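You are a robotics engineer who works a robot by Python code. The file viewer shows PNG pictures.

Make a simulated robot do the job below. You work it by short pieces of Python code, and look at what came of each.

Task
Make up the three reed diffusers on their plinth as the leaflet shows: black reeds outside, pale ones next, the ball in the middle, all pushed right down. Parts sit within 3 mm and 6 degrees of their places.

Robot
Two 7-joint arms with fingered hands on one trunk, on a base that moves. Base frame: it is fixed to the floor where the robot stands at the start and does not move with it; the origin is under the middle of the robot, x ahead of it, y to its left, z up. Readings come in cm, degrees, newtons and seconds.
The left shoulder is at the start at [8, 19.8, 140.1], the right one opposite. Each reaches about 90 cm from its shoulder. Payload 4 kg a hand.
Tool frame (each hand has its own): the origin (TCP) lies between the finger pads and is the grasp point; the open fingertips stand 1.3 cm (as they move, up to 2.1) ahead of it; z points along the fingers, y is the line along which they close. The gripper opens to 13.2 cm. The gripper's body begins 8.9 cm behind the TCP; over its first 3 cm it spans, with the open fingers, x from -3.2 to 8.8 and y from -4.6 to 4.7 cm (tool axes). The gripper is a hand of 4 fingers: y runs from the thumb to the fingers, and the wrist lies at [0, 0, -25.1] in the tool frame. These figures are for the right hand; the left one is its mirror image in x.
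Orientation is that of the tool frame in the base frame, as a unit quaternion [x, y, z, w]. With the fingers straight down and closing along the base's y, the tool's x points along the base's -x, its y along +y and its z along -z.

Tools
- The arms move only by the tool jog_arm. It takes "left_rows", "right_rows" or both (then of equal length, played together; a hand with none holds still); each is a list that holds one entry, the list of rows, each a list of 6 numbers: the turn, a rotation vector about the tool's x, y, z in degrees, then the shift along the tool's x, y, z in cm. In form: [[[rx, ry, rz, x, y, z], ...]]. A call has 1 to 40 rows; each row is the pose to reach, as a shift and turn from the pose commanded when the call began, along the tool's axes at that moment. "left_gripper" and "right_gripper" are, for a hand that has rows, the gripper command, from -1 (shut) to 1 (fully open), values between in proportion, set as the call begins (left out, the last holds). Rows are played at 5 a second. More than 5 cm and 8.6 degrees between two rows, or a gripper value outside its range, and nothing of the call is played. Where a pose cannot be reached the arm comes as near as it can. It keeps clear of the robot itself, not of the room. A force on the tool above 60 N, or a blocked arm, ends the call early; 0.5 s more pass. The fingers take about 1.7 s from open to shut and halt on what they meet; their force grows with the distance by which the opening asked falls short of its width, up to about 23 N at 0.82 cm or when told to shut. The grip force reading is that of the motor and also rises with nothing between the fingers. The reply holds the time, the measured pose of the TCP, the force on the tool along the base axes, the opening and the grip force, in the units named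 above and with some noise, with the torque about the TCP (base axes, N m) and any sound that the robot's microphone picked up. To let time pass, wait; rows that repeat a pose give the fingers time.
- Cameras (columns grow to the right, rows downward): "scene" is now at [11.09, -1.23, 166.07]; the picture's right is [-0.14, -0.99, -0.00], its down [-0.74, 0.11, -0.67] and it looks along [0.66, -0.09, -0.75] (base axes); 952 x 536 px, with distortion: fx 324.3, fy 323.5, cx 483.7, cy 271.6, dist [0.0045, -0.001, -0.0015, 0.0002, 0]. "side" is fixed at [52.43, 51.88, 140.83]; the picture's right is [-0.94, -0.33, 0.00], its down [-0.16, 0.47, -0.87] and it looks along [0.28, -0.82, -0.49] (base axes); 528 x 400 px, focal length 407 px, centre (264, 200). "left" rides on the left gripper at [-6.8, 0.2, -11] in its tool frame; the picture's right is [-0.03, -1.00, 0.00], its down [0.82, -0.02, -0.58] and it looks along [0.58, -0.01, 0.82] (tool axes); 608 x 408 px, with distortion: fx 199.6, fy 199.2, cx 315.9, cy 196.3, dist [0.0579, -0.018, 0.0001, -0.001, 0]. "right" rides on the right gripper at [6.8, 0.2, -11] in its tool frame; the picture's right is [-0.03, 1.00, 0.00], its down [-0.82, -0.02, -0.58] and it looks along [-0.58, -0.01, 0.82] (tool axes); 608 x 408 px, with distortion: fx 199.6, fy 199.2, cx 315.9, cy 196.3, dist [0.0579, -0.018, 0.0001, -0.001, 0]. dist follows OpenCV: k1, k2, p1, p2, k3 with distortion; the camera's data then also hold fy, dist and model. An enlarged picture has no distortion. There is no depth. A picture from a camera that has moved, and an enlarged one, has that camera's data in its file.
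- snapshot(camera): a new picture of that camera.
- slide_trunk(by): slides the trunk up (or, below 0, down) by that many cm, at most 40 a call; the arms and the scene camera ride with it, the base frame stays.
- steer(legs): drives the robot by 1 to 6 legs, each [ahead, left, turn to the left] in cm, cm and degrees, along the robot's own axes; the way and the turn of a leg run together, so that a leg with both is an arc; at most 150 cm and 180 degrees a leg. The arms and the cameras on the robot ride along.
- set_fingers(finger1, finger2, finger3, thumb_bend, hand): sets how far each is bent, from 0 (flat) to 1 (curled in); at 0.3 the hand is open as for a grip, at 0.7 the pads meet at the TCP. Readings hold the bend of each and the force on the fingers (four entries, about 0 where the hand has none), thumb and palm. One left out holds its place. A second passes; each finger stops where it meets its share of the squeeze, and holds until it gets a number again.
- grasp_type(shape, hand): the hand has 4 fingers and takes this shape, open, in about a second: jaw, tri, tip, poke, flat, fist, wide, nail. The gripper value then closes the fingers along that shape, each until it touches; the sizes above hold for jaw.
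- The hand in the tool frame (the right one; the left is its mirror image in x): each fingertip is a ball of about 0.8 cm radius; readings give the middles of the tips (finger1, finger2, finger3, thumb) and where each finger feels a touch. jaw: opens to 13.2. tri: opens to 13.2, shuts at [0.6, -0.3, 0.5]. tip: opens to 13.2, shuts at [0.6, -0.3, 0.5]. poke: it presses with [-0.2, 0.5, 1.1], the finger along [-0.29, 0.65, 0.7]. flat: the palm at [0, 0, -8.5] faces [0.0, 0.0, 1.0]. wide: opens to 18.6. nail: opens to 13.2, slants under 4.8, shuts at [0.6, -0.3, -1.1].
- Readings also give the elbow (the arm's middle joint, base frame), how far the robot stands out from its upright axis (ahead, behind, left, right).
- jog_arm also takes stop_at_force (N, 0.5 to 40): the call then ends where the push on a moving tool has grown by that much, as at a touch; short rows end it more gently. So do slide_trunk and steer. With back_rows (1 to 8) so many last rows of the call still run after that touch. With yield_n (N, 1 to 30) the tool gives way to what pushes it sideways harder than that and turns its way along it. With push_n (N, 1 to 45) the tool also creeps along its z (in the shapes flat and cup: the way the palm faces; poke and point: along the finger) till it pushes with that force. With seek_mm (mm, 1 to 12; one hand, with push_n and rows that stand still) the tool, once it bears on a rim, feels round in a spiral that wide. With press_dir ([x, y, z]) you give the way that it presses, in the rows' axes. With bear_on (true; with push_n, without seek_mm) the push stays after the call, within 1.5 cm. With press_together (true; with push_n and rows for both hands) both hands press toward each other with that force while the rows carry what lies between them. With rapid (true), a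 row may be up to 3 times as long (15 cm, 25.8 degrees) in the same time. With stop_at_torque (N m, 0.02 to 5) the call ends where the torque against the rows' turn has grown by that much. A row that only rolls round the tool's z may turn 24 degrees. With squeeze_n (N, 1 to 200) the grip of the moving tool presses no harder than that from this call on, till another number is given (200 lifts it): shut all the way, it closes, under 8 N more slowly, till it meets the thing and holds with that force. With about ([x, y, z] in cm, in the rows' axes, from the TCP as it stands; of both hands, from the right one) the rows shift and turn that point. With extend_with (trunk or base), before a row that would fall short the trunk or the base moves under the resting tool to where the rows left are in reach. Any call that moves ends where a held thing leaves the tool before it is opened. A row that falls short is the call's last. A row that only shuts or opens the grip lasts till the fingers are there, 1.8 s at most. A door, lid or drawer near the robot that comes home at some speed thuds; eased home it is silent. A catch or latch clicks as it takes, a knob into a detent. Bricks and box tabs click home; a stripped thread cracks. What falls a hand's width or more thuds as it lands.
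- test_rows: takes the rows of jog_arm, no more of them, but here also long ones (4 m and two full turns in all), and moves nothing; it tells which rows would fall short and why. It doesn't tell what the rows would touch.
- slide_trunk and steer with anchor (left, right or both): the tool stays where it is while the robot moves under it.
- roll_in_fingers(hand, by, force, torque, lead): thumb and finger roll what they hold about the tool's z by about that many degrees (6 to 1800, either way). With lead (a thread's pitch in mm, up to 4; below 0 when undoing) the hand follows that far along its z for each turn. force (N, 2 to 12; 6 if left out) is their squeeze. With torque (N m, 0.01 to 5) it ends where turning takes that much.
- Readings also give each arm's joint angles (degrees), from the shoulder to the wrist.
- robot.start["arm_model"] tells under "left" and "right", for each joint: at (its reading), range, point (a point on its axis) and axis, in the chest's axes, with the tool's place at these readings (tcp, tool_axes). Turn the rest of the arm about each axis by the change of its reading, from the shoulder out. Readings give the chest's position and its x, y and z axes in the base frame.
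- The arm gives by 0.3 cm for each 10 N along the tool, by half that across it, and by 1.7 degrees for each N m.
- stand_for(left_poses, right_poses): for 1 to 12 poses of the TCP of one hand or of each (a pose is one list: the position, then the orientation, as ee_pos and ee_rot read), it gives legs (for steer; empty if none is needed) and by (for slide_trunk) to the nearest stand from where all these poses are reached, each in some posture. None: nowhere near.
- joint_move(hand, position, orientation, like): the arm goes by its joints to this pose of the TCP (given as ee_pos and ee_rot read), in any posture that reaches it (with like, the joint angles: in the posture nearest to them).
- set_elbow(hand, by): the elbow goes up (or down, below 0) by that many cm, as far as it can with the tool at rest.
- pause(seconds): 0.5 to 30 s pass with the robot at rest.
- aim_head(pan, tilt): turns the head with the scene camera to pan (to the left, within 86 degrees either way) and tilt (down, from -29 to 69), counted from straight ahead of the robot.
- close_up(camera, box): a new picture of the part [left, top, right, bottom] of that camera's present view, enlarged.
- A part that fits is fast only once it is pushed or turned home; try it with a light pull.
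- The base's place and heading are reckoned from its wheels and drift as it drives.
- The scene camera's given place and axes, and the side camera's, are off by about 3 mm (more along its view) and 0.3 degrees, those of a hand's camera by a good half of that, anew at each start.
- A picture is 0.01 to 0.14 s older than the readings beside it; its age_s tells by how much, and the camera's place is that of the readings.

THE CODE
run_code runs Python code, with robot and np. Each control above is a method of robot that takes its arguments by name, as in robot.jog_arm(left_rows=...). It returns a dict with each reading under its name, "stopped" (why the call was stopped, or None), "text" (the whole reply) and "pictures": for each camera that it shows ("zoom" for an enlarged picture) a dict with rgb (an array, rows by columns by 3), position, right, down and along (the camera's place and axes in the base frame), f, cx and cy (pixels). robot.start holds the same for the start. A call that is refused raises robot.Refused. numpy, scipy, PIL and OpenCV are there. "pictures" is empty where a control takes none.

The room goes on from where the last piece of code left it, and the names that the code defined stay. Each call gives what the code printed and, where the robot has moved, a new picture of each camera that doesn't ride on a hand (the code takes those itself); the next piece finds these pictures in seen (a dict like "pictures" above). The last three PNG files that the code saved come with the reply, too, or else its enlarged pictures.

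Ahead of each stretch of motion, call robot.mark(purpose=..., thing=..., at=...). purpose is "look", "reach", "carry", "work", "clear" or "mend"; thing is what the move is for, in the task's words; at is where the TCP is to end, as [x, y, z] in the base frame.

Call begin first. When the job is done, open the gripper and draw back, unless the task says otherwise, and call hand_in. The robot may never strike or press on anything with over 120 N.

Request:
begin()

```text
The code runs in /workdir/runs/start0.
time: 0.0
left_ee_pos: [53.11, 1.63, 98.65]
left_ee_rot: [0.0, 1.0, 0.0, -0.001]
left_wrist_force: [-0.9, 0.6, 0.2]
left_ft_torque: [0.01, 0.01, 0.0]
left_finger_gap: 13.22
left_gripper_force: 0.0
left_shape: jaw
left_bend: [0.3, 0.3, 0.3, 0.3]
left_finger forces: [0.0, 0.0, 0.1, 0.0, 0.1, 0.0]
left_fingertips: [[-1.87, 7.41, 0.41], [1.78, 7.4, 0.5], [1.84, -7.46, 0.46], [-1.74, -7.44, 0.56]]
left_joint angles: [-21.9, 23.9, 11.3, 82.0, 108.9, 160.5, -139.2]
left_elbow: [26.06, 12.55, 113.39]
right_ee_pos: [33.12, -31.8, 98.69]
right_ee_rot: [0.0, 1.0, 0.0, 0.0]
right_wrist_force: [-0.6, 0.0, -0.7]
right_ft_torque: [0.03, 0.04, 0.03]
right_finger_gap: 13.18
right_gripper_force: 0.1
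right_shape: jaw
right_bend: [0.3, 0.3, 0.3, 0.3]
right_finger forces: [0.0, 0.0, 0.0, 0.0, 0.0, 0.0]
right_fingertips: [[1.82, 7.38, 0.5], [-1.85, 7.44, 0.49], [-1.83, -7.3, 0.59], [1.84, -7.37, 0.51]]
right_joint angles: [25.8, -40.1, 62.3, 95.0, 108.8, 160.7, -6.9]
right_elbow: [7.04, -19.18, 113.32]
trunk travel left (down, up): [-81.1, 2.9]
robot x, y, heading: [-0.24, 0.03, 0.2]
stands out: [62.4, 27.5, 28.5, 40.1]
chest position: [0.19, -0.16, 140.12]
chest axes: [[1.0, 0.0, -0.0018], [0.0, 1.0, 0.0007], [0.0018, -0.0007, 1.0]]
head pan, tilt: [-8.1, 48.1]
at 0 s; pictures: scene, side
```

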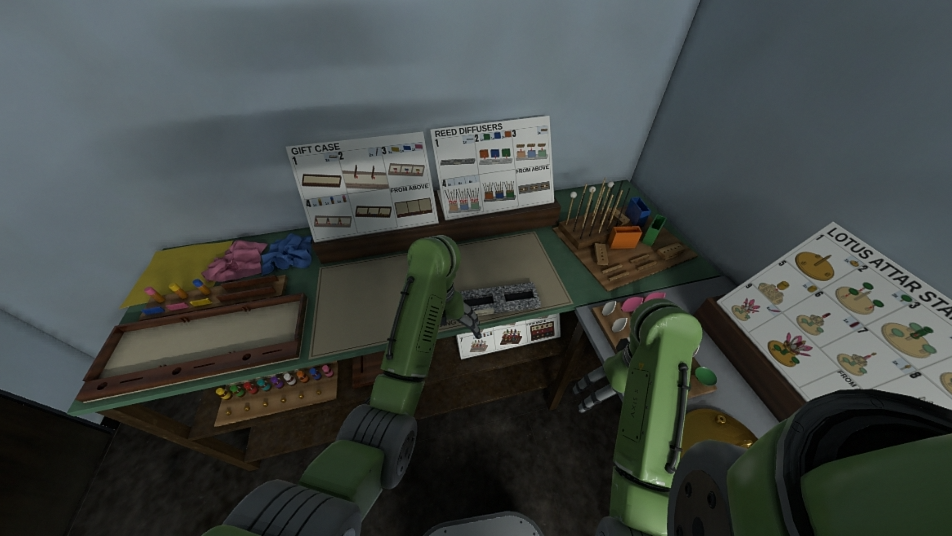

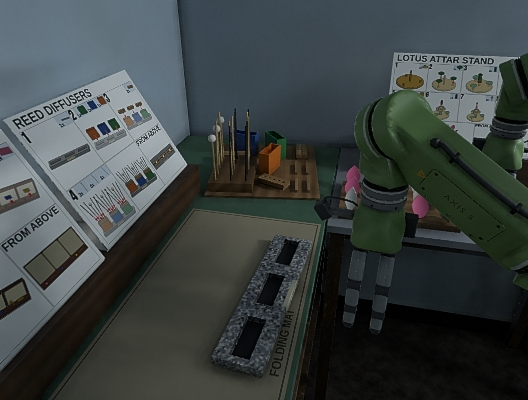

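```python
from PIL import Image
import cv2, json
print(robot.start.keys())
def save(p,name):
    Image.fromarray(p['rgb']).save(name)
r=robot.close_up(camera='scene',box=[425,110,565,225]); save(r['pictures']['zoom'],'a.png'); print(r['text']); print({k:v for k,v in r['pictures']['zoom'].items() if k!='rgb'})
r=robot.close_up(camera='scene',box=[545,170,705,295]); save(r['pictures']['zoom'],'b.png')
r=robot.close_up(camera='scene',box=[440,265,580,370]); save(r['pictures']['zoom'],'c.png')
print(robot.start['arm_model'])
```

```text
dict_keys(['stopped', 'text', 'time', 'left_ee_pos', 'left_ee_rot', 'left_wrist_force', 'left_ft_torque', 'left_finger_gap', 'left_gripper_force', 'left_shape', 'left_bend', 'left_finger forces', 'left_fingertips', 'left_joint angles', 'left_elbow', 'right_ee_pos', 'right_ee_rot', 'right_wrist_force', 'right_ft_torque', 'right_finger_gap', 'right_gripper_force', 'right_shape', 'right_bend', 'right_finger forces', 'right_fingertips', 'right_joint angles', 'right_elbow', 'trunk travel left (down, up)', 'robot x, y, heading', 'stands out', 'chest position', 'chest axes', 'head pan, tilt', 'pictures', 'arm_model'])
4.68 times; it has an f, cx and cy of its own
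{'position': array([ 11.09,  -1.23, 166.07]), 'right': array([-1.417e-01, -9.899e-01, -4.000e-04]), 'down': array([-0.738 ,  0.1059, -0.6664]), 'along': array([ 0.6597, -0.0941, -0.7456]), 'f': 1516.3, 'cx': 423.1, 'cy': 754.8, 'age_s': 0.027}
{'left': {'at': [-21.9, 23.91, 11.31, 82.0, 108.92, 160.53, -139.18], 'range': [[-107.0, 107.0], [-66.0, 124.0], [-26.0, 95.0], [2.0, 147.0], [-164.0, 164.0], [-164.0, 164.0], [-172.0, 172.0]], 'point': [[7.73, 19.86, 10.02], [7.75, 19.85, 0.01], [14.09, 17.3, -15.33], [25.83, 12.58, -26.94], [35.41, 8.73, -25.66], [52.52, 1.86, -16.13], [52.53, 1.85, -23.13]], 'axis': [[-0.0018, 0.0007, 1.0], [-0.3729, -0.9279, 0.0], [-0.3729, -0.9279, 0.0], [-0.3729, -0.9279, 0.0], [-0.8242, 0.3313, -0.4592], [-0.6566, 0.5665, 0.498], [-0.0027, 0.0008, 1.0]], 'slides': [False, False, False, False, False, False, False], 'tcp': [52.58, 1.84, -41.26], 'tool_axes': [[-1.0, 0.0001, -0.0026], [0.0001, 1.0, -0.0008], [0.0027, -0.0008, -1.0]]}, 'right': {'at': [25.76, -40.07, 62.35, 95.02, 108.82, 160.69, -6.94], 'range': [[-107.0, 107.0], [-66.0, 124.0], [-26.0, 95.0], [2.0, 147.0], [-164.0, 164.0], [-164.0, 164.0], [-172.0, 172.0]], 'point': [[7.73, -19.65, 10.05], [7.75, -19.65, 0.04], [-1.97, -14.96, -12.83], [6.8, -19.19, -26.99], [16.1, -23.68, -25.69], [32.68, -31.68, -16.14], [32.71, -31.69, -23.14]], 'axis': [[0.0018, -0.0007, -1.0], [-0.4346, -0.9006, -0.0001], [-0.4346, -0.9006, -0.0001], [-0.4346, -0.9006, -0.0001], [0.7995, -0.3859, 0.4603], [0.8611, -0.1052, -0.4974], [0.0032, -0.0007, -1.0]], 'slides': [False, False, False, False, False, False, False], 'tcp': [32.76, -31.7, -41.28], 'tool_axes': [[-1.0, 0.0002, -0.0031], [0.0002, 1.0, -0.0007], [0.0032, -0.0007, -1.0]]}}
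at 0 s; pictures: a.png, b.png, c.png
```

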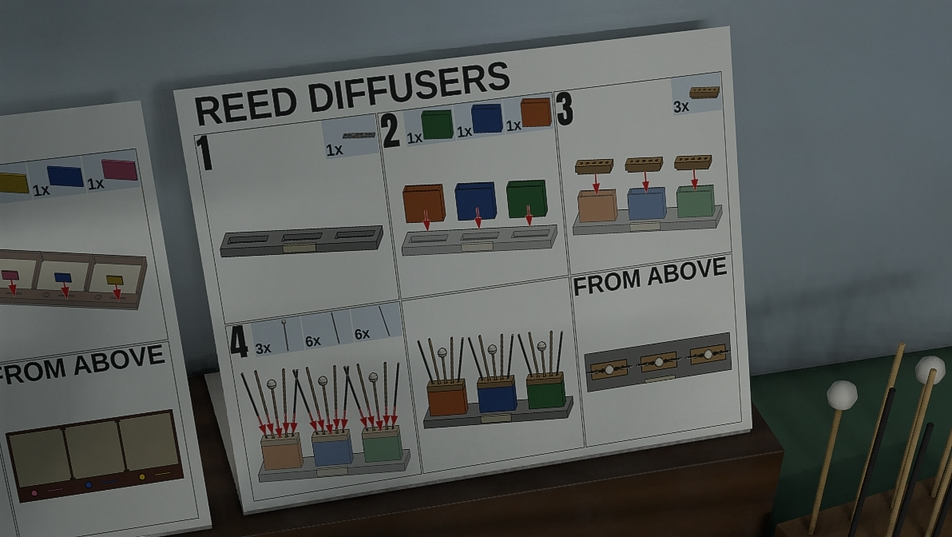

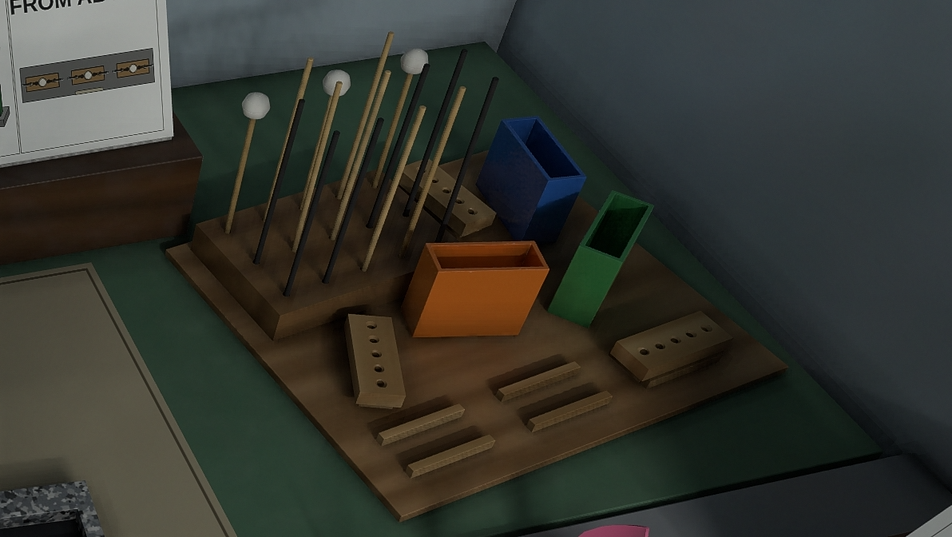

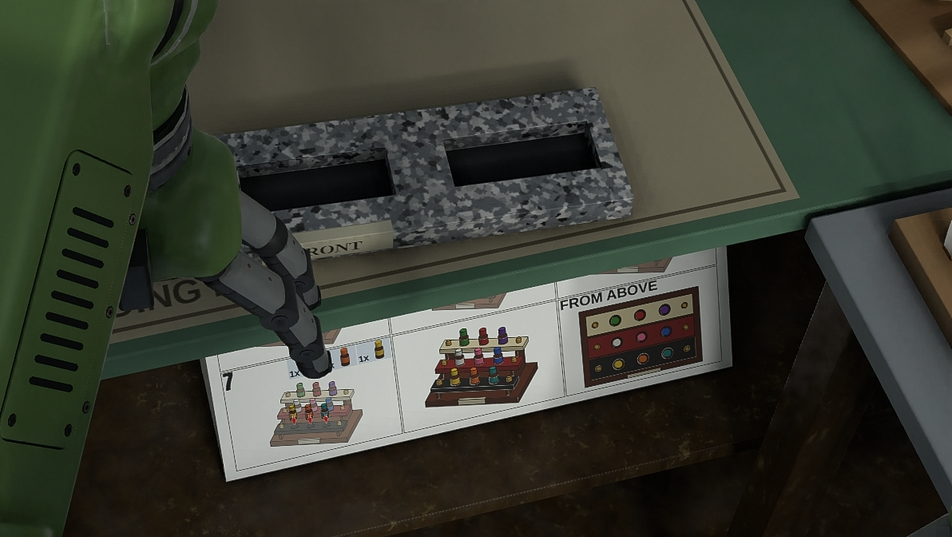

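```python
def zoom(cam,box,name,gain=1.0):
    r=robot.close_up(camera=cam,box=[int(b) for b in box]); p=r['pictures']['zoom']
    im=p['rgb'].astype(float)
    im=255*np.clip(im*gain/255,0,1)**0.75
    Image.fromarray(im.astype(np.uint8)).save(name); return p
zoom('scene',[438,170,525,222],'a.png',1.4)
zoom('scene',[475,125,560,175],'b.png',1.4)
zoom('scene',[478,160,560,210],'c.png',1.4)
```

```text
at 0 s; pictures: a.png, b.png, c.png
```

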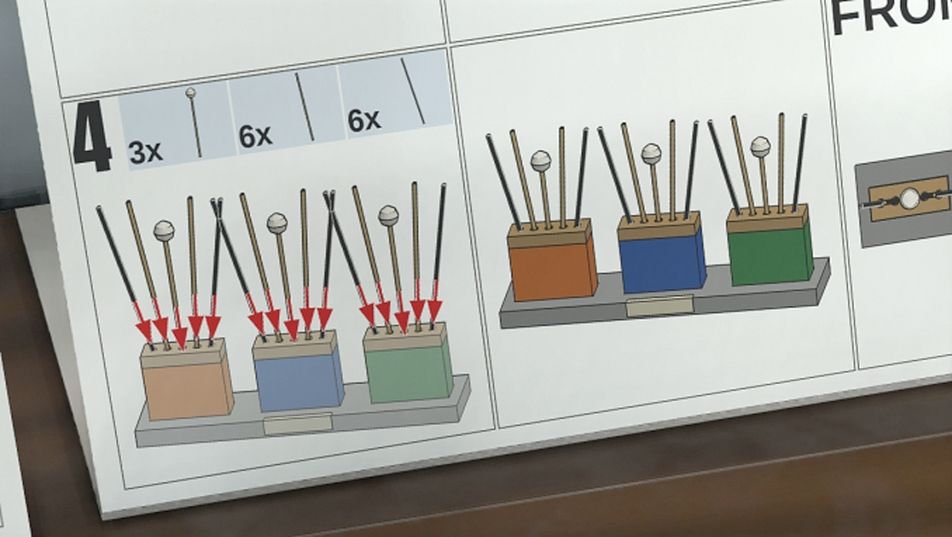

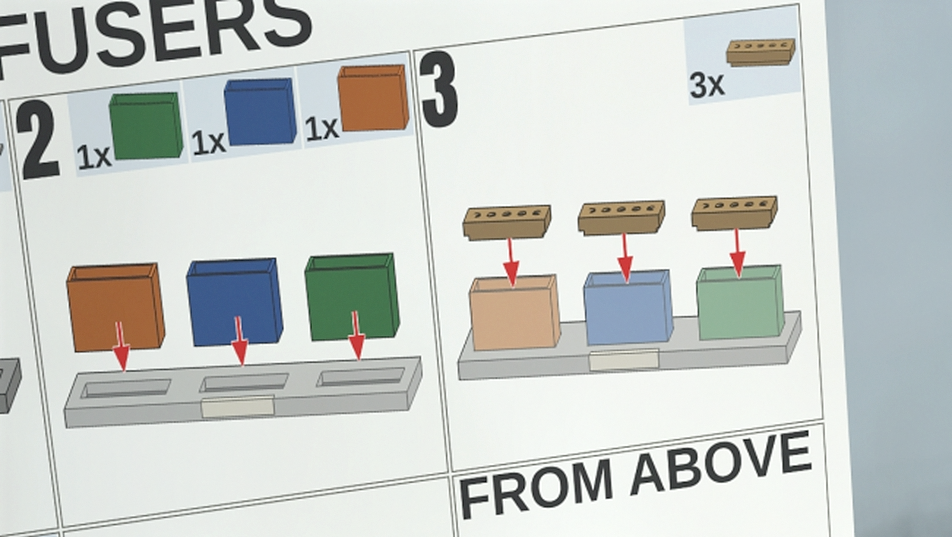

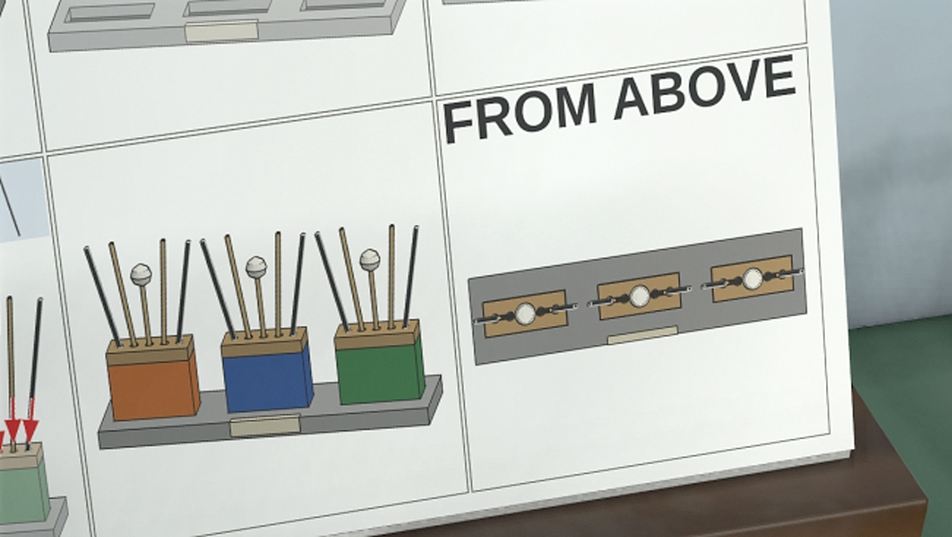

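```python
zoom('side',[195,100,325,205],'a.png',1.5)
zoom('side',[195,225,335,385],'b.png',1.5)
zoom('side',[0,60,200,260],'c.png',1.5)
```

```text
at 0 s; pictures: a.png, b.png, c.png
```

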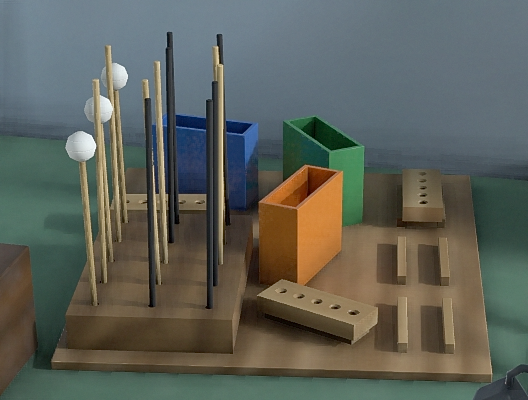

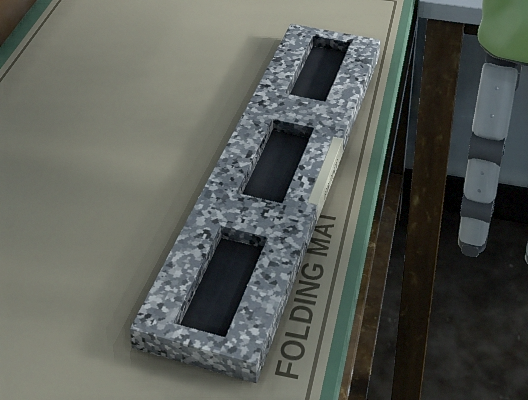

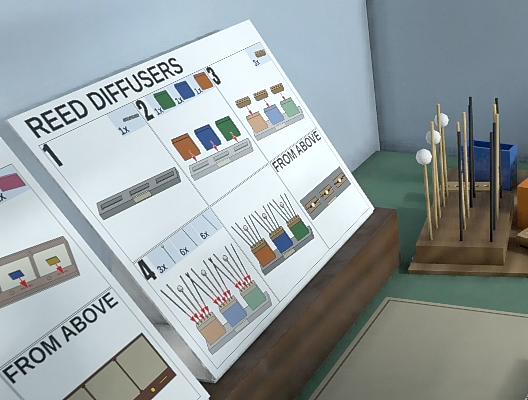

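```python
def ray(p,u,v):
    if 'dist' in p and p.get('dist') is not None and np.any(np.array(p['dist'])!=0):
        K=np.array([[p['f'],0,p['cx']],[0,p.get('fy',p['f']),p['cy']],[0,0,1]])
        x,y=cv2.undistortPoints(np.array([[[u,v]]],float),K,np.array(p['dist'],float))[0,0]
    else:
        x=(u-p['cx'])/p['f']; y=(v-p['cy'])/p.get('fy',p['f'])
    d=np.array(p['along'])+x*np.array(p['right'])+y*np.array(p['down'])
    return np.array(p['position'],float), d/np.linalg.norm(d)
def onz(p,u,v,z):
    o,d=ray(p,u,v); return o+d*(z-o[2])/d[2]
def tri(*obs):
    A=np.zeros((3,3));b=np.zeros(3);R=[]
    for p,u,v in obs:
        o,d=ray(p,u,v);M=np.eye(3)-np.outer(d,d);A+=M;b+=M@o;R.append((o,M))
    X=np.linalg.solve(A,b)
    return X,[round(float(np.linalg.norm(M@(X-o))),2) for o,M in R]
def proj(p,X):
    X=np.atleast_2d(np.array(X,float))-np.array(p['position'])
    x=X@np.array(p['right']);y=X@np.array(p['down']);z=X@np.array(p['along'])
    x=x/z;y=y/z
    if 'dist' in p and p.get('dist') is not None:
        k1,k2,p1,p2,k3=p['dist'];r2=x*x+y*y;s=1+k1*r2+k2*r2**2+k3*r2**3
        x,y=x*s+2*p1*x*y+p2*(r2+2*x*x), y*s+p1*(r2+2*y*y)+2*p2*x*y
    return np.stack([p['cx']+p['f']*x,p['cy']+p.get('fy',p['f'])*y],-1)
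def show(p,name,gain=1.4,scale=1,pts=None,lines=None,crop=None,grid=False):
    im=p['rgb'].astype(float); im=(255*np.clip(im*gain/255,0,1)**0.75).astype(np.uint8)
    x0=y0=0
    if crop is not None:
        x0,y0,x1,y1=crop; im=im[y0:y1,x0:x1]
    im=cv2.resize(im,None,fx=scale,fy=scale,interpolation=cv2.INTER_CUBIC) if scale!=1 else im.copy()
    def T(uv): return (int(round(((uv[0]-x0+.5)*scale-.5)*16)),int(round(((uv[1]-y0+.5)*scale-.5)*16)))
    if lines is not None:
        for a,b in lines:
            q=proj(p,[a,b]); cv2.line(im,T(q[0]),T(q[1]),(255,0,255),1,cv2.LINE_AA,4)
    if pts is not None:
        for q in proj(p,pts): cv2.circle(im,T(q),40,(255,0,0),1,cv2.LINE_AA,4)
    Image.fromarray(im).save(name)
np.set_printoptions(precision=2,suppress=True)
S1=zoom('scene',[550,175,700,290],'a.png',1.5)
D1=zoom('side',[200,104,324,200],'b.png',1.5)
show(S1,'a.png',1.6,2);show(D1,'b.png',1.5,3)
print({k:v for k,v in S1.items() if k!='rgb'},{k:v for k,v in D1.items() if k!='rgb'})
print({k:v for k,v in robot.start['pictures']['scene'].items() if k!='rgb'})
```

```text
{'position': array([ 11.09,  -1.23, 166.07]), 'right': array([-0.14, -0.99, -0.  ]), 'down': array([-0.74,  0.11, -0.67]), 'along': array([ 0.66, -0.09, -0.75]), 'f': 1510.8, 'cx': -181.1, 'cy': 449.9, 'age_s': 0.027} {'position': array([ 52.43,  51.88, 140.83]), 'right': array([-0.94, -0.33,  0.  ]), 'down': array([-0.16,  0.47, -0.87]), 'along': array([ 0.28, -0.82, -0.49]), 'f': 1694.0, 'cx': 272.3, 'cy': 400.0, 'age_s': 0.072}
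{'position': array([ 11.09,  -1.23, 166.07]), 'right': array([-0.14, -0.99, -0.  ]), 'down': array([-0.74,  0.11, -0.67]), 'along': array([ 0.66, -0.09, -0.75]), 'f': 324.3, 'cx': 483.7, 'cy': 271.6, 'fy': 323.5, 'dist': array([ 0., -0., -0.,  0.,  0.]), 'model': 'radial', 'age_s': 0.027}
at 0 s; pictures: a.png, b.png
```

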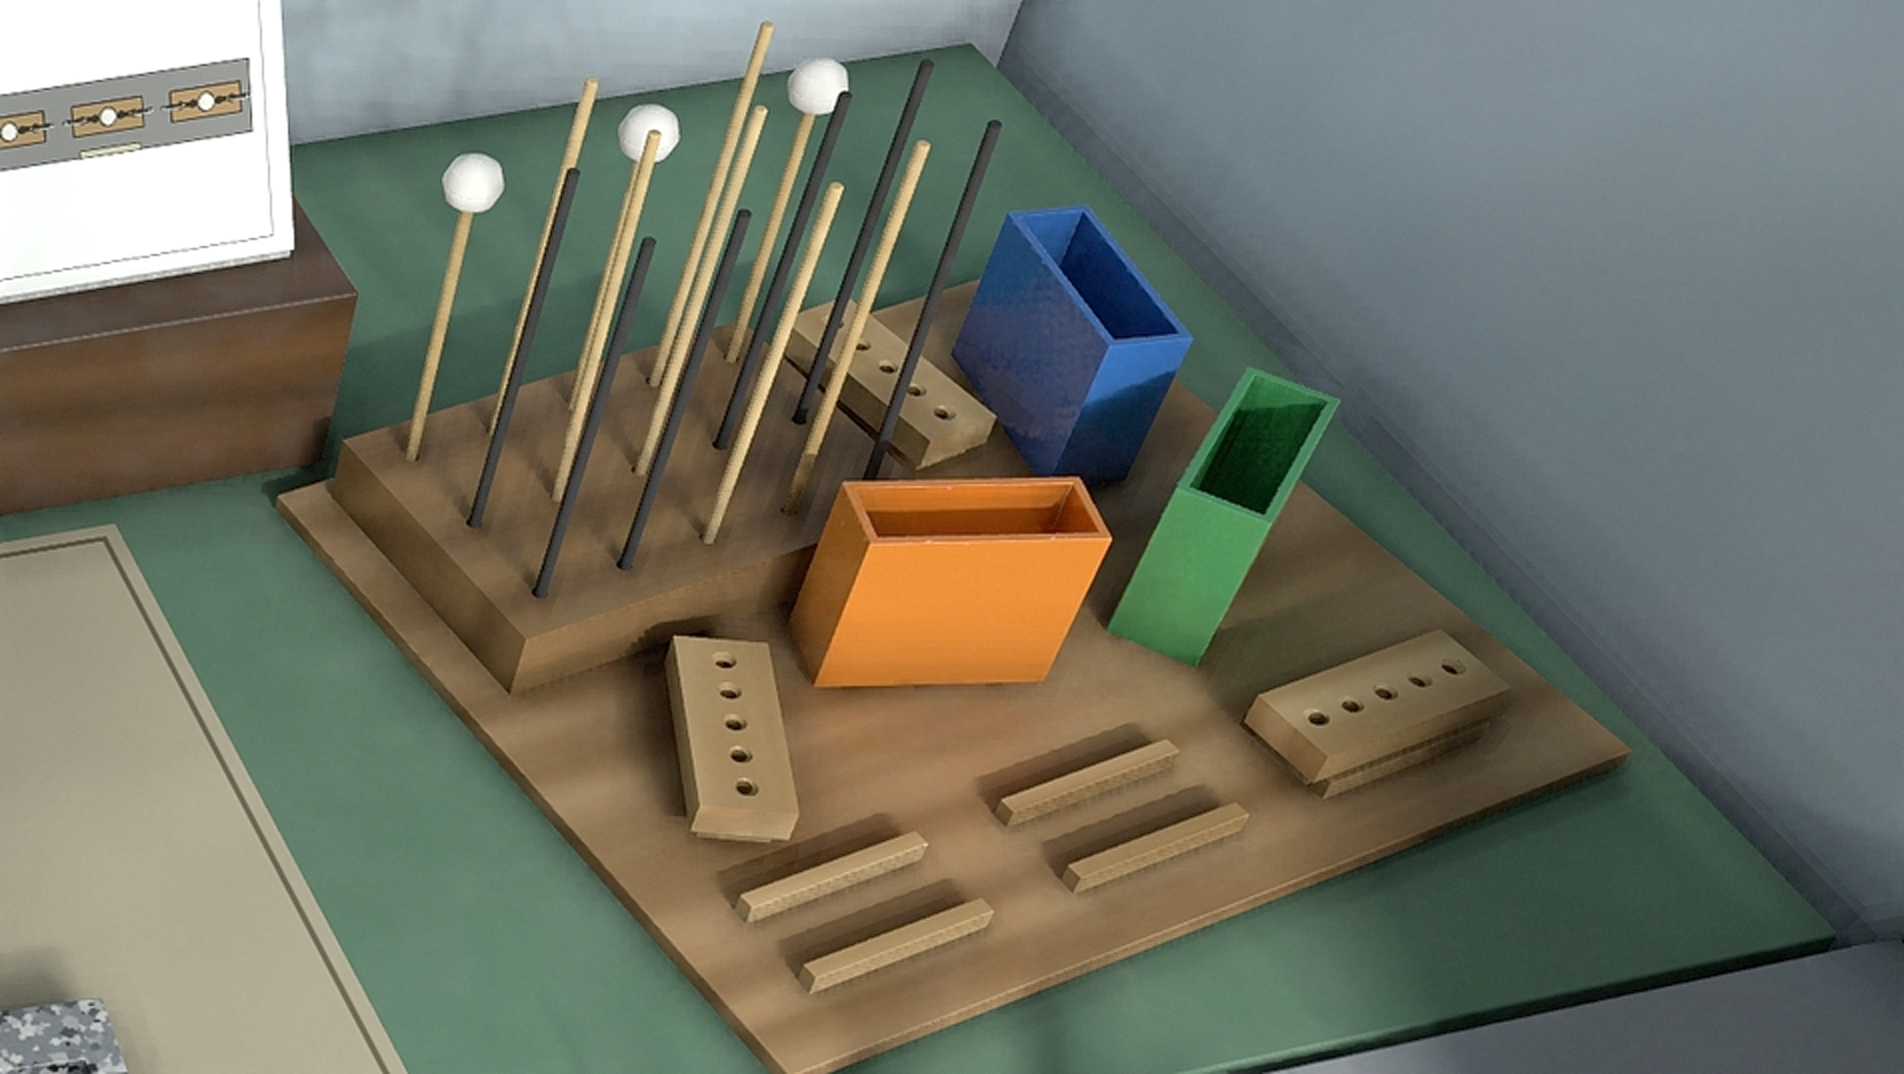

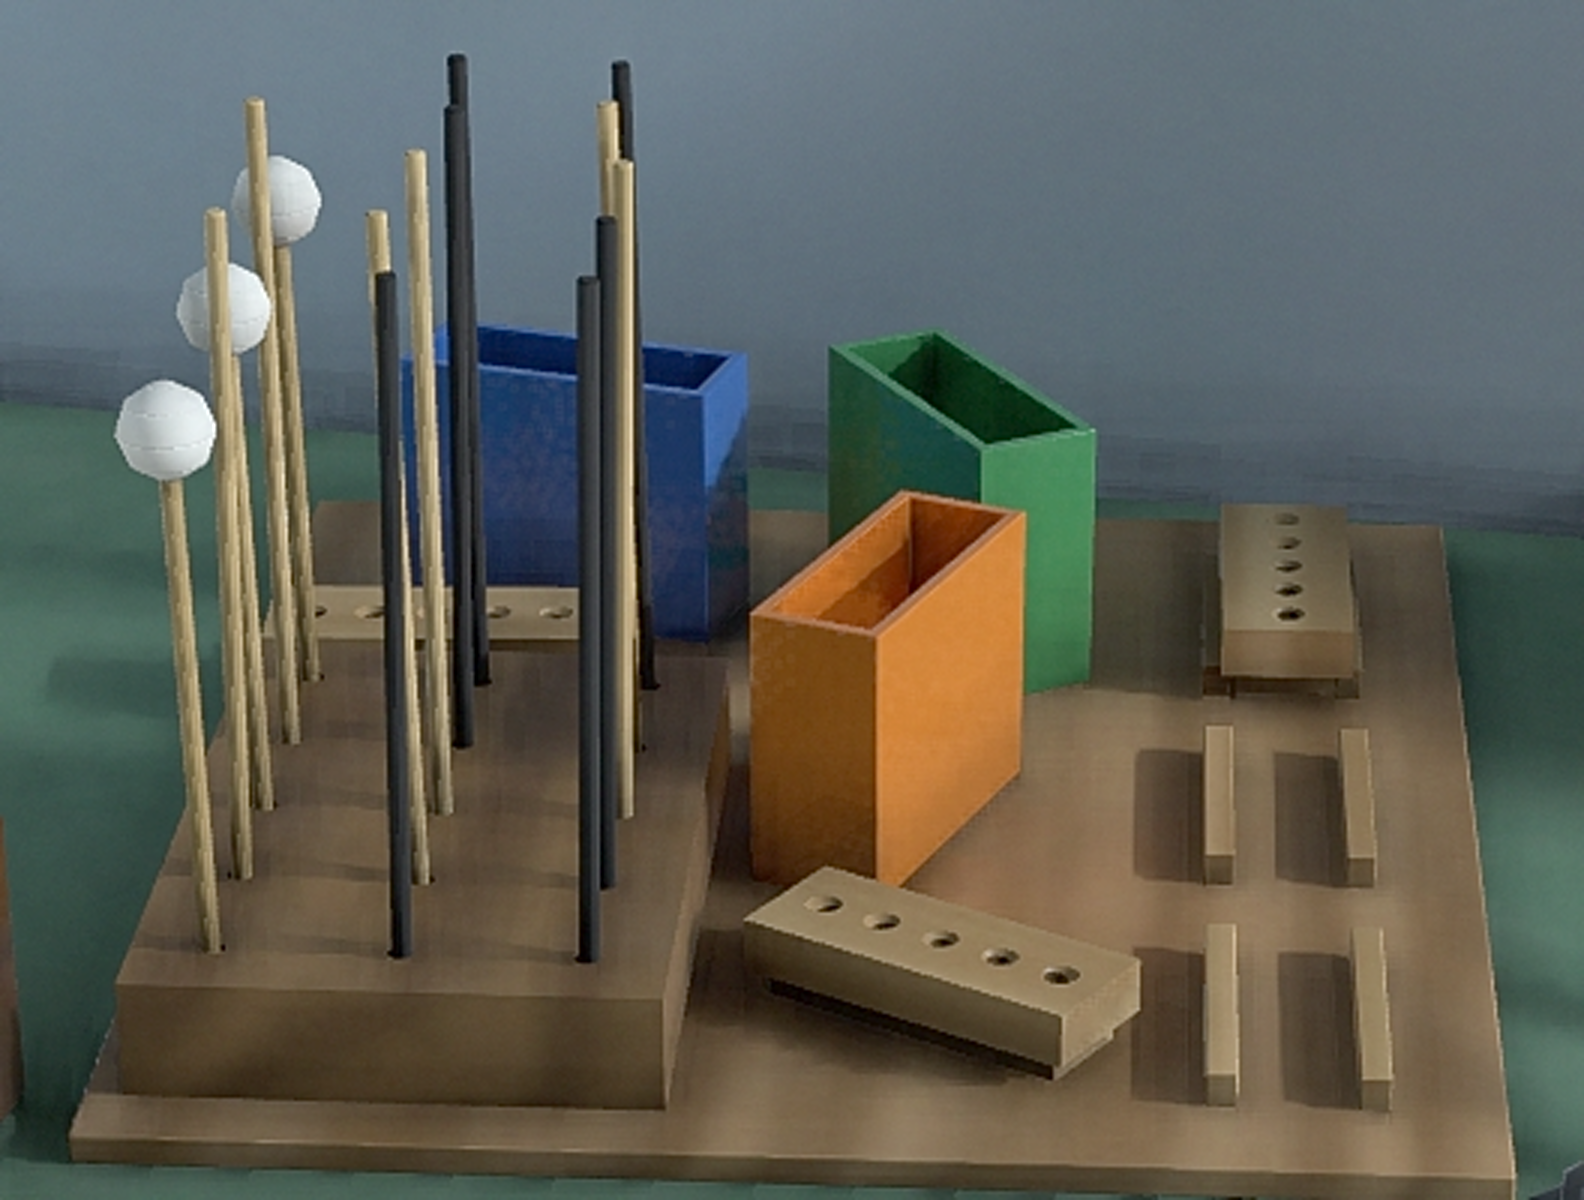

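```python
def sc(p,s): 
    return lambda U,V:(p,(U+.5)/s-.5,(V+.5)/s-.5)
s=sc(S1,2); d=sc(D1,3)
def T(name,lst):
    out=[]
    for a,b in lst:
        X,e=tri(s(*a),d(*b)); print(name,X,e); out.append(X)
    return np.array(out)
org=T('orange',[((844,483),(751,612)),((1080,477),(903,491)),((1111,539),(1025,513)),((871,542),(877,632))])
grn=T('green',[((1250,368),(829,347)),((1340,399),(938,332)),((1272,521),(1096,430)),((1178,487),(982,448))])
blu=T('blue',[((1088,207),(447,325)),((1192,338),(747,353)),((1110,345),(704,393))])
lA=T('lidA',list(zip([(724,661),(729,692),(734,723),(740,755),(746,787)],[(823,904),(881,921),(940,939),(1000,956),(1061,975)])))
lAc=T('lidAc',[((674,636),(744,920)),((769,643),(827,867)),((799,815),(1140,959)),((698,808),(1062,1017))])
lB=T('lidB',list(zip([(1317,717),(1351,705),(1385,692),(1420,680),(1453,667)],[(1290,613),(1289,589),(1288,565),(1288,542),(1287,519)])))
lC=T('lidC',list(zip([(944,412),(915,389),(860,345)],[(556,611),(497,611),(372,611)])))
tops=T('top',list(zip([(473,182),(592,82),(648,132),(767,25),(818,86),(573,172),(654,134),(761,110),(845,95),(927,63),(649,240),(745,213),(837,186),(923,144),(995,124)],
[(165,430),(216,211),(224,308),(255,101),(277,200),(386,273),(376,213),(415,153),(453,107),(457,57),(588,279),(605,218),(624,162),(607,104),(621,63)])))
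feet=T('foot',[((412,459),(213,949)),((475,525),(400,955)),((541,595),(589,960)),((626,567),(607,886)),((709,541),(626,816)),((732,360),(311,679)),((801,420),(481,683)),((721,446),(462,745))])
T('misc',[((343,440),(117,984)),((526,639),(665,995)),((511,693),(665,1108)),((277,496),(70,1135)),((1630,753),(1443,527)),((815,686),(877,895)),((1044,681),(1019,774)),((1197,664),(1088,680))])
```

```text
orange [ 92.85 -59.62  90.34] [0.06, 0.06]
orange [ 91.85 -68.72  90.34] [0.02, 0.02]
orange [ 88.3  -68.23  90.36] [0.03, 0.03]
orange [ 89.35 -59.16  90.48] [0.07, 0.07]
green [ 97.31 -78.57  90.27] [0.05, 0.05]
green [ 94.92 -81.11  90.21] [0.03, 0.03]
green [ 88.28 -74.65  90.4 ] [0.03, 0.03]
green [ 90.7  -72.09  90.43] [0.05, 0.05]
blue [108.59 -77.25  90.1 ] [0.01, 0.01]
blue [ 99.26 -77.05  90.4 ] [0.03, 0.03]
blue [ 99.26 -73.53  90.45] [0.04, 0.04]
lidA [ 89.3  -54.92  84.92] [0.06, 0.06]
lidA [ 87.63 -54.45  84.94] [0.07, 0.07]
lidA [ 85.96 -53.98  84.95] [0.05, 0.05]
lidA [ 84.29 -53.55  84.97] [0.06, 0.06]
lidA [ 82.63 -53.12  84.97] [0.03, 0.03]
lidAc [ 90.89 -53.5   84.92] [0.03, 0.03]
lidAc [ 89.95 -57.    84.93] [0.01, 0.01]
lidAc [ 81.04 -54.54  84.95] [0.06, 0.06]
lidAc [ 81.93 -50.99  84.95] [0.08, 0.08]
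lidB [ 82.83 -75.79  85.24] [0.03, 0.03]
lidB [ 83.27 -77.41  85.24] [0.04, 0.04]
lidB [ 83.73 -79.04  85.27] [0.04, 0.04]
lidB [ 84.16 -80.72  85.25] [0.04, 0.04]
lidB [ 84.61 -82.32  85.29] [0.04, 0.04]
lidC [102.31 -69.72  85.02] [0.04, 0.04]
lidC [103.84 -69.09  85.08] [0.02, 0.02]
lidC [107.19 -68.11  84.97] [0.05, 0.05]
top [102.09 -46.12  98.97] [0.03, 0.03]
top [102.34 -49.95 102.84] [0.06, 0.06]
top [104.19 -53.81  99.03] [0.02, 0.02]
top [104.98 -57.81 102.85] [0.02, 0.02]
top [106.31 -61.57  99.01] [0.04, 0.04]
top [ 96.94 -47.27 102.86] [0.06, 0.06]
top [ 98.8  -51.01 102.85] [0.06, 0.06]
top [ 99.74 -55.47 102.8 ] [0.04, 0.04]
top [100.19 -58.88 102.85] [0.06, 0.06]
top [101.71 -62.74 102.85] [0.03, 0.03]
top [ 92.62 -48.48 102.85] [0.02, 0.02]
top [ 93.73 -52.44 102.83] [0.06, 0.06]
top [ 94.74 -56.25 102.88] [0.05, 0.05]
top [ 96.78 -60.39 102.84] [0.03, 0.03]
top [ 97.61 -63.52 102.86] [0.05, 0.05]
foot [101.78 -46.24  85.74] [0.07, 0.07]
foot [ 97.45 -47.47  85.74] [0.05, 0.05]
foot [ 93.07 -48.67  85.76] [0.04, 0.04]
foot [ 94.11 -52.53  85.78] [0.03, 0.03]
foot [ 95.07 -56.32  85.84] [0.03, 0.03]
foot [106.14 -61.72  85.71] [0.06, 0.06]
foot [101.78 -62.97  85.76] [0.0, 0.0]
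foot [100.68 -59.05  85.77] [0.03, 0.03]
misc [103.11 -43.7   85.87] [0.0, 0.0]
misc [ 90.53 -47.13  85.98] [0.06, 0.06]
misc [ 90.65 -47.25  82.91] [0.03, 0.03]
misc [103.47 -41.49  82.86] [0.03, 0.03]
misc [ 81.37 -88.91  82.92] [0.07, 0.07]
misc [ 89.26 -59.15  83.14] [0.13, 0.13]
misc [ 88.38 -68.37  82.78] [0.01, 0.01]
misc [ 88.31 -74.7   82.92] [0.01, 0.01]
at 0 s; pictures: none, as the robot has not moved
```

```python
S2=zoom('scene',[450,268,560,330],'a.png',1.5)
D2=zoom('side',[200,228,330,384],'b.png',1.5)
show(S2,'a.png',1.8,2);show(D2,'b.png',1.5,3)
```

```text
at 0 s; pictures: a.png, b.png
```

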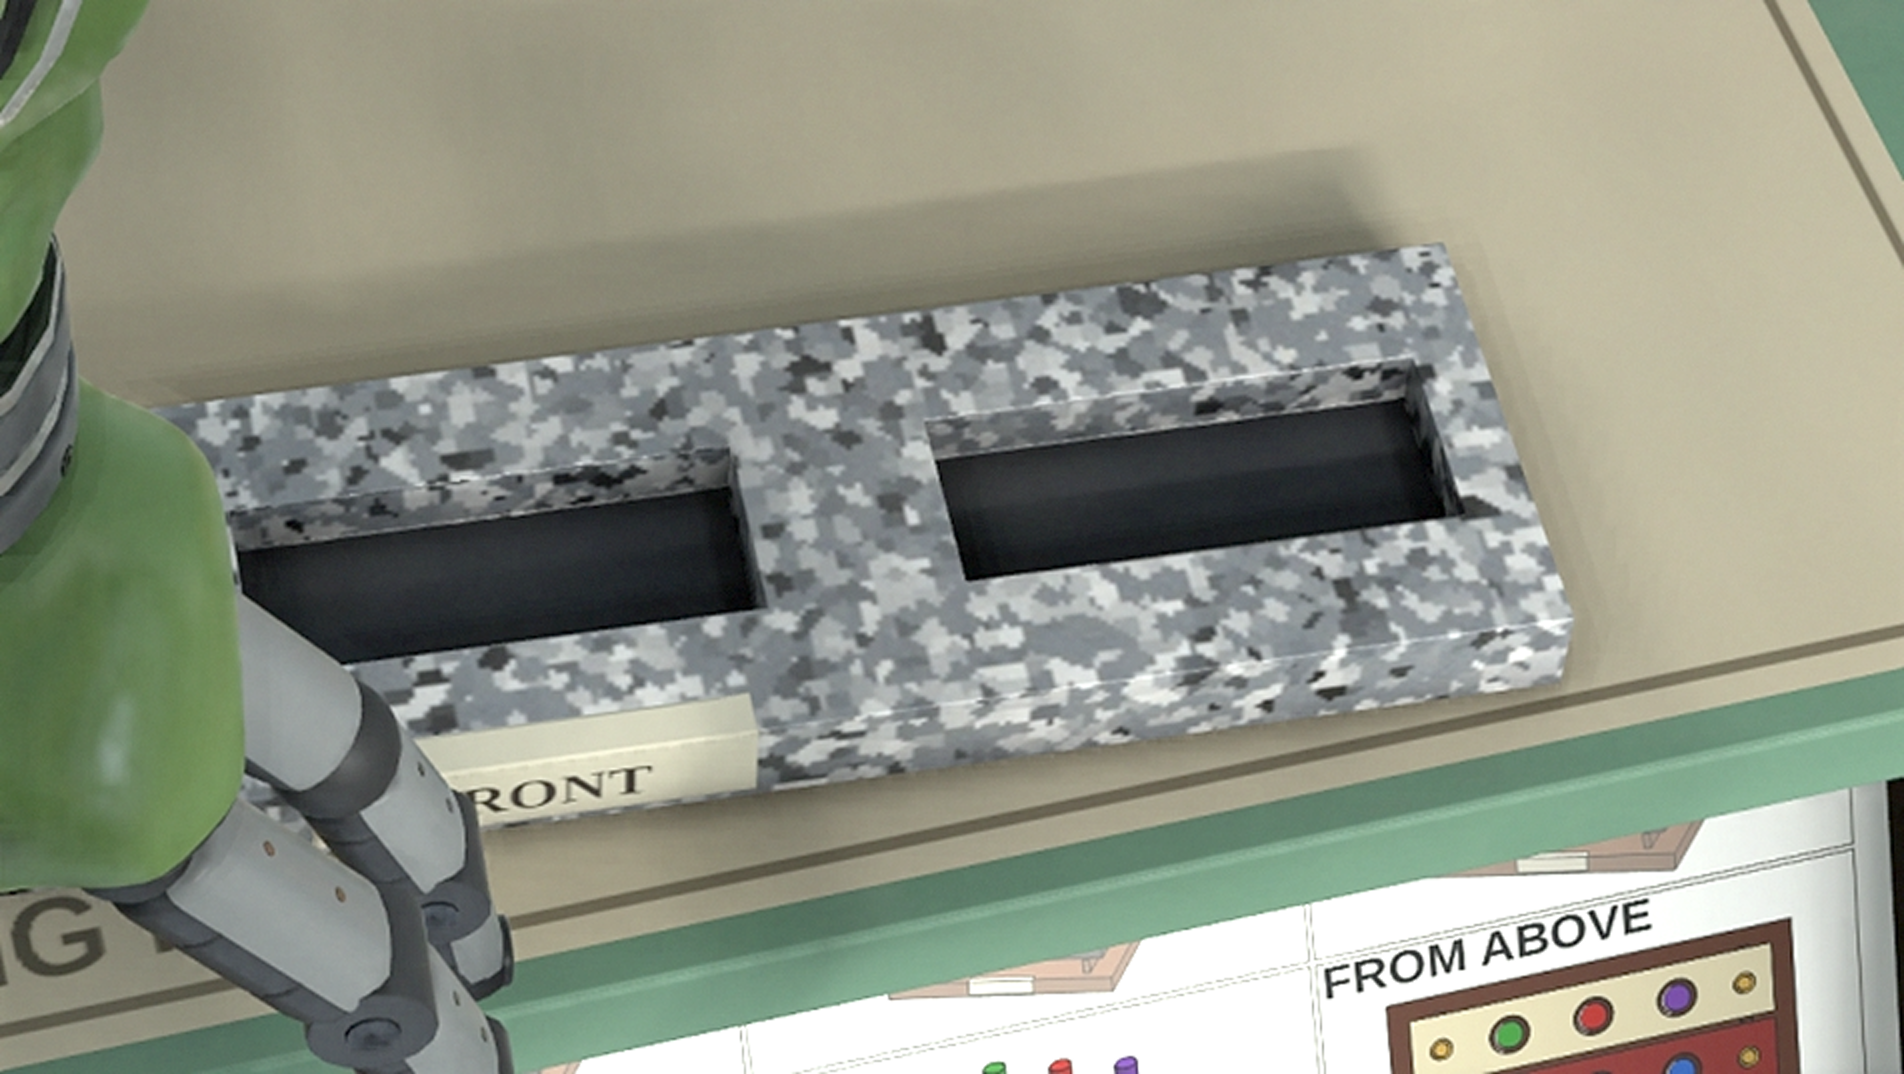

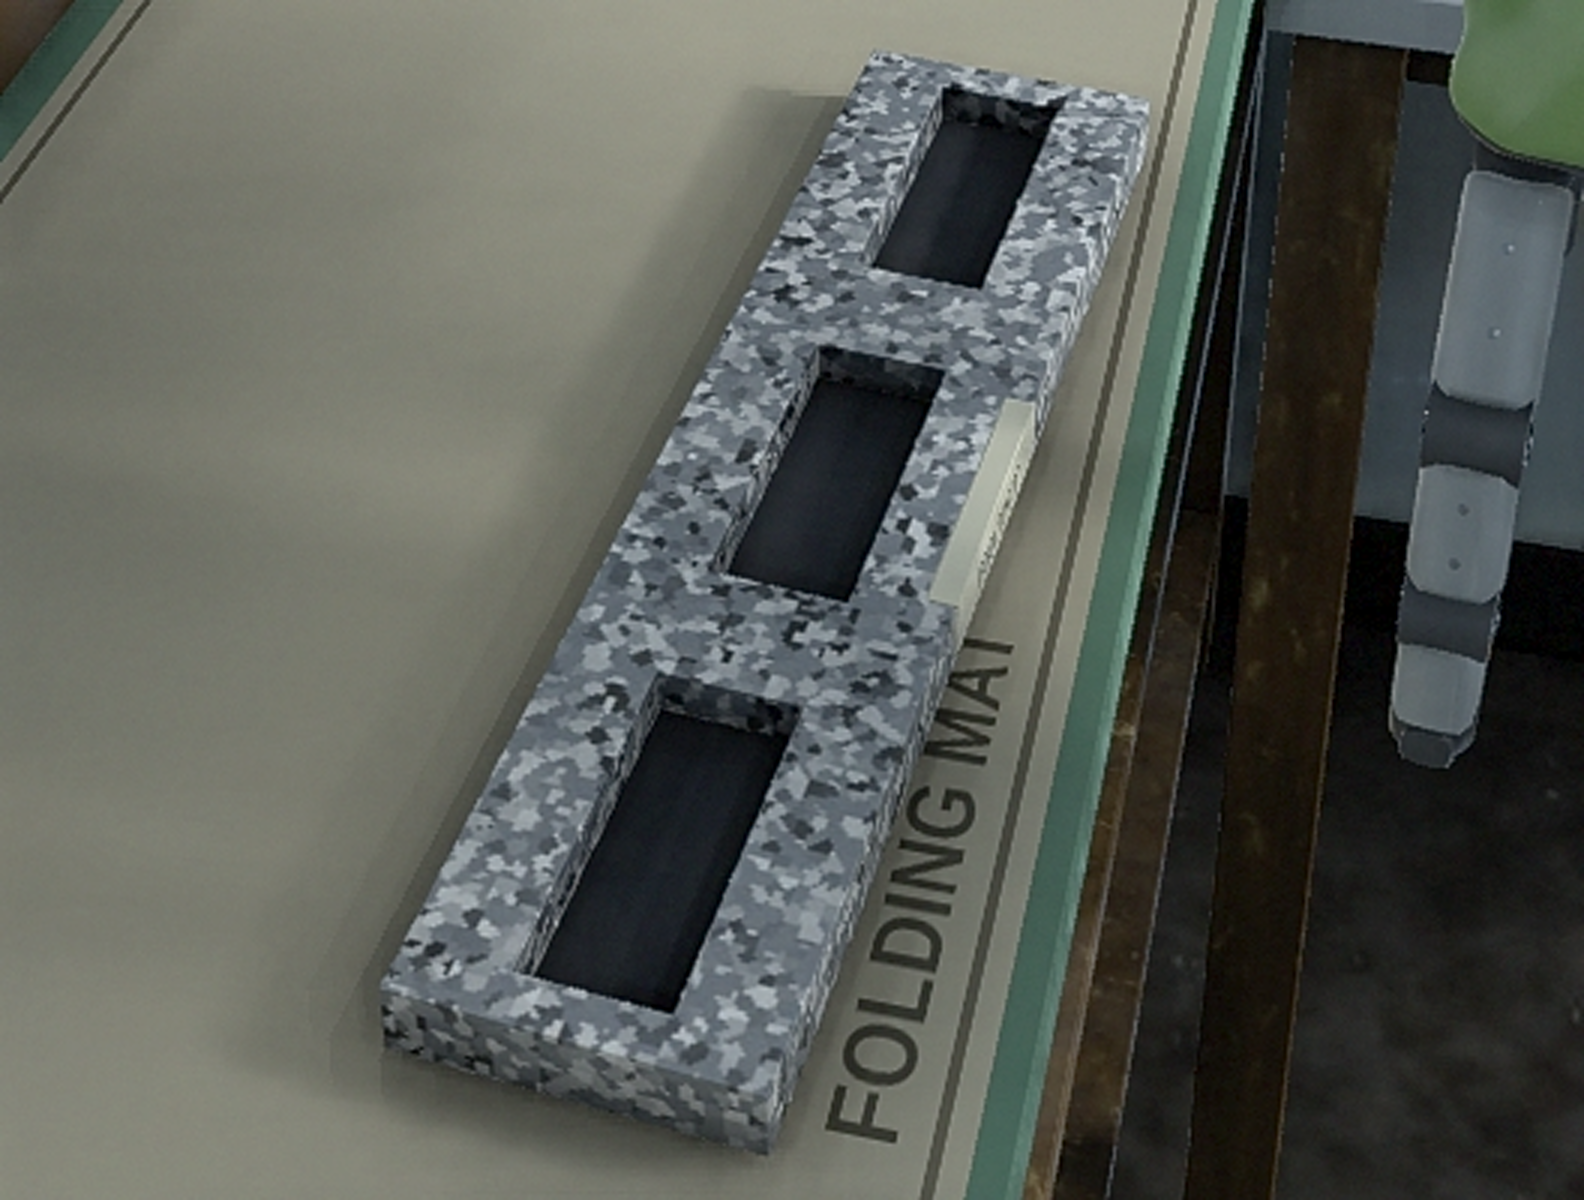

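```python
s=sc(S2,2); d=sc(D2,3)
pl=T('plinth',[((1444,243),(875,50)),((1573,617),(1150,102)),((1420,358),(944,86)),((1466,514),(1064,98)),((967,580),(981,287)),((925,421),(862,265)),((735,447),(819,346)),((768,607),(945,370)),((1405,399),(945,118)),((729,487),(820,377))])
for uv in [(848,601),(715,571),(660,673),(803,705),(673,1013),(520,971),(382,986),(772,1086)]:
    print(uv,onz(*d(*uv),84.4))
P0=robot.start['pictures']['scene']
for uv in [(68,411),(718,276),(625,181),(160,250),(575,310),(574,312),(620,400),(730,275),(706,298),(795,422),(835,222)]:
    print(uv,onz(P0,*uv,82.2))
zoom('scene',[560,250,860,460],'a.png',1.5)
zoom('scene',[330,300,630,536],'b.png',2.5)
zoom('side',[300,30,528,260],'c.png',1.5)
```

```text
plinth [ 76.8  -27.19  84.01] [0.02, 0.02]
plinth [ 67.87 -27.35  83.99] [0.01, 0.01]
plinth [ 74.17 -26.08  83.96] [0.02, 0.02]
plinth [ 70.21 -25.93  84.45] [0.1, 0.1]
plinth [ 70.25 -16.68  84.08] [0.06, 0.06]
plinth [ 73.83 -16.56  84.12] [0.02, 0.02]
plinth [ 73.94 -13.01  83.87] [0.01, 0.01]
plinth [ 70.23 -13.02  83.96] [0.05, 0.05]
plinth [ 74.05 -25.88  82.89] [0.02, 0.02]
plinth [ 73.85 -12.91  82.83] [0.02, 0.02]
(848, 601) [69.92 -3.34 84.4 ]
(715, 571) [73.43 -3.24 84.4 ]
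(660, 673) [73.49  0.47 84.4 ]
(803, 705) [69.86  0.31 84.4 ]
(673, 1013) [69.65  9.62 84.4 ]
(520, 971) [73.21  9.69 84.4 ]
(382, 986) [75.89 11.04 84.4 ]
(772, 1086) [67.02 10.66 84.4 ]
(68, 411) [53.45 97.57 82.2 ]
(718, 276) [ 71.82 -90.71  82.2 ]
(625, 181) [131.55 -84.23  82.2 ]
(160, 250) [112.51 104.41  82.2 ]
(575, 310) [ 65.19 -37.85  82.2 ]
(574, 312) [ 64.51 -37.29  82.2 ]
(620, 400) [ 36.57 -40.06  82.2 ]
(730, 275) [ 71.64 -95.03  82.2 ]
(706, 298) [ 63.69 -81.11  82.2 ]
(795, 422) [ 25.44 -80.03  82.2 ]
(835, 222) [  91.42 -154.15   82.2 ]
at 0 s; pictures: a.png, b.png, c.png
```

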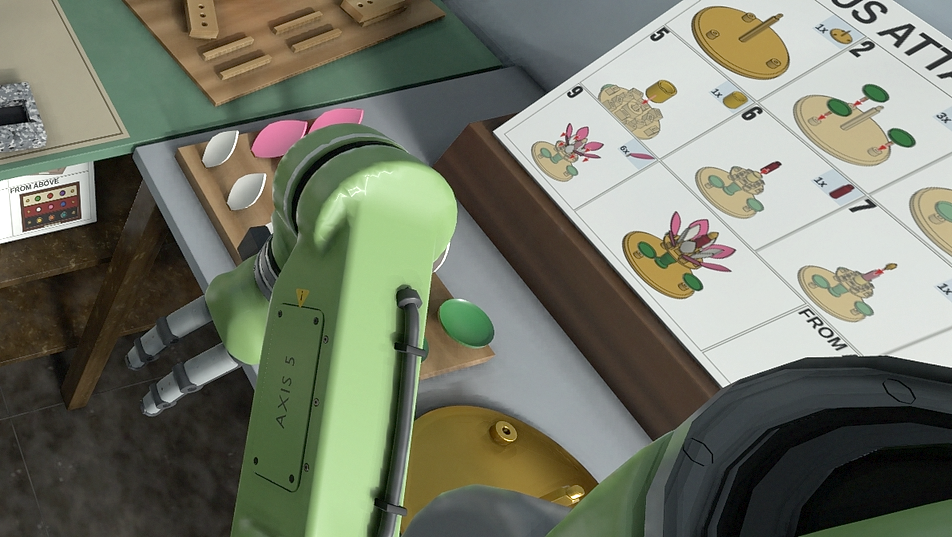

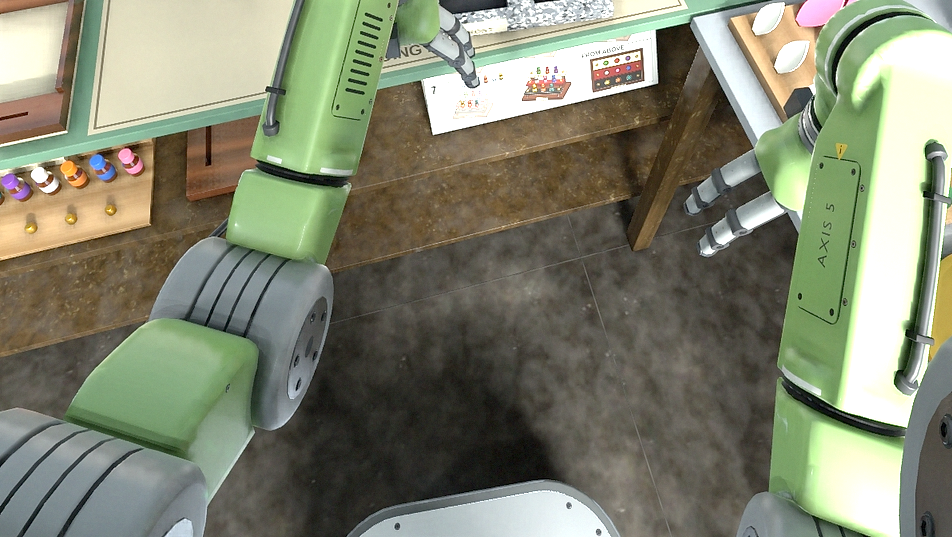

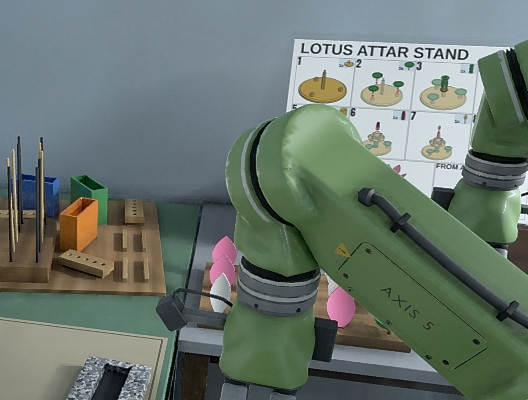

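```python
Z=zoom('scene',[400,290,660,436],'a.png',3.0)
Z2=zoom('side',[270,170,528,400],'b.png',3.0)
show(Z,'a.png',3.0,2); show(Z2,'b.png',3.0,3)
Z3=zoom('scene',[60,330,440,536],'c.png',3.0)
print({k:v for k,v in Z3.items() if k!='rgb'})
```

```text
{'position': array([ 11.09,  -1.23, 166.07]), 'right': array([-0.14, -0.99, -0.  ]), 'down': array([-0.74,  0.11, -0.67]), 'along': array([ 0.66, -0.09, -0.75]), 'f': 814.0, 'cx': 1061.6, 'cy': -138.7, 'age_s': 0.027}
at 0 s; pictures: a.png, b.png, c.png
```

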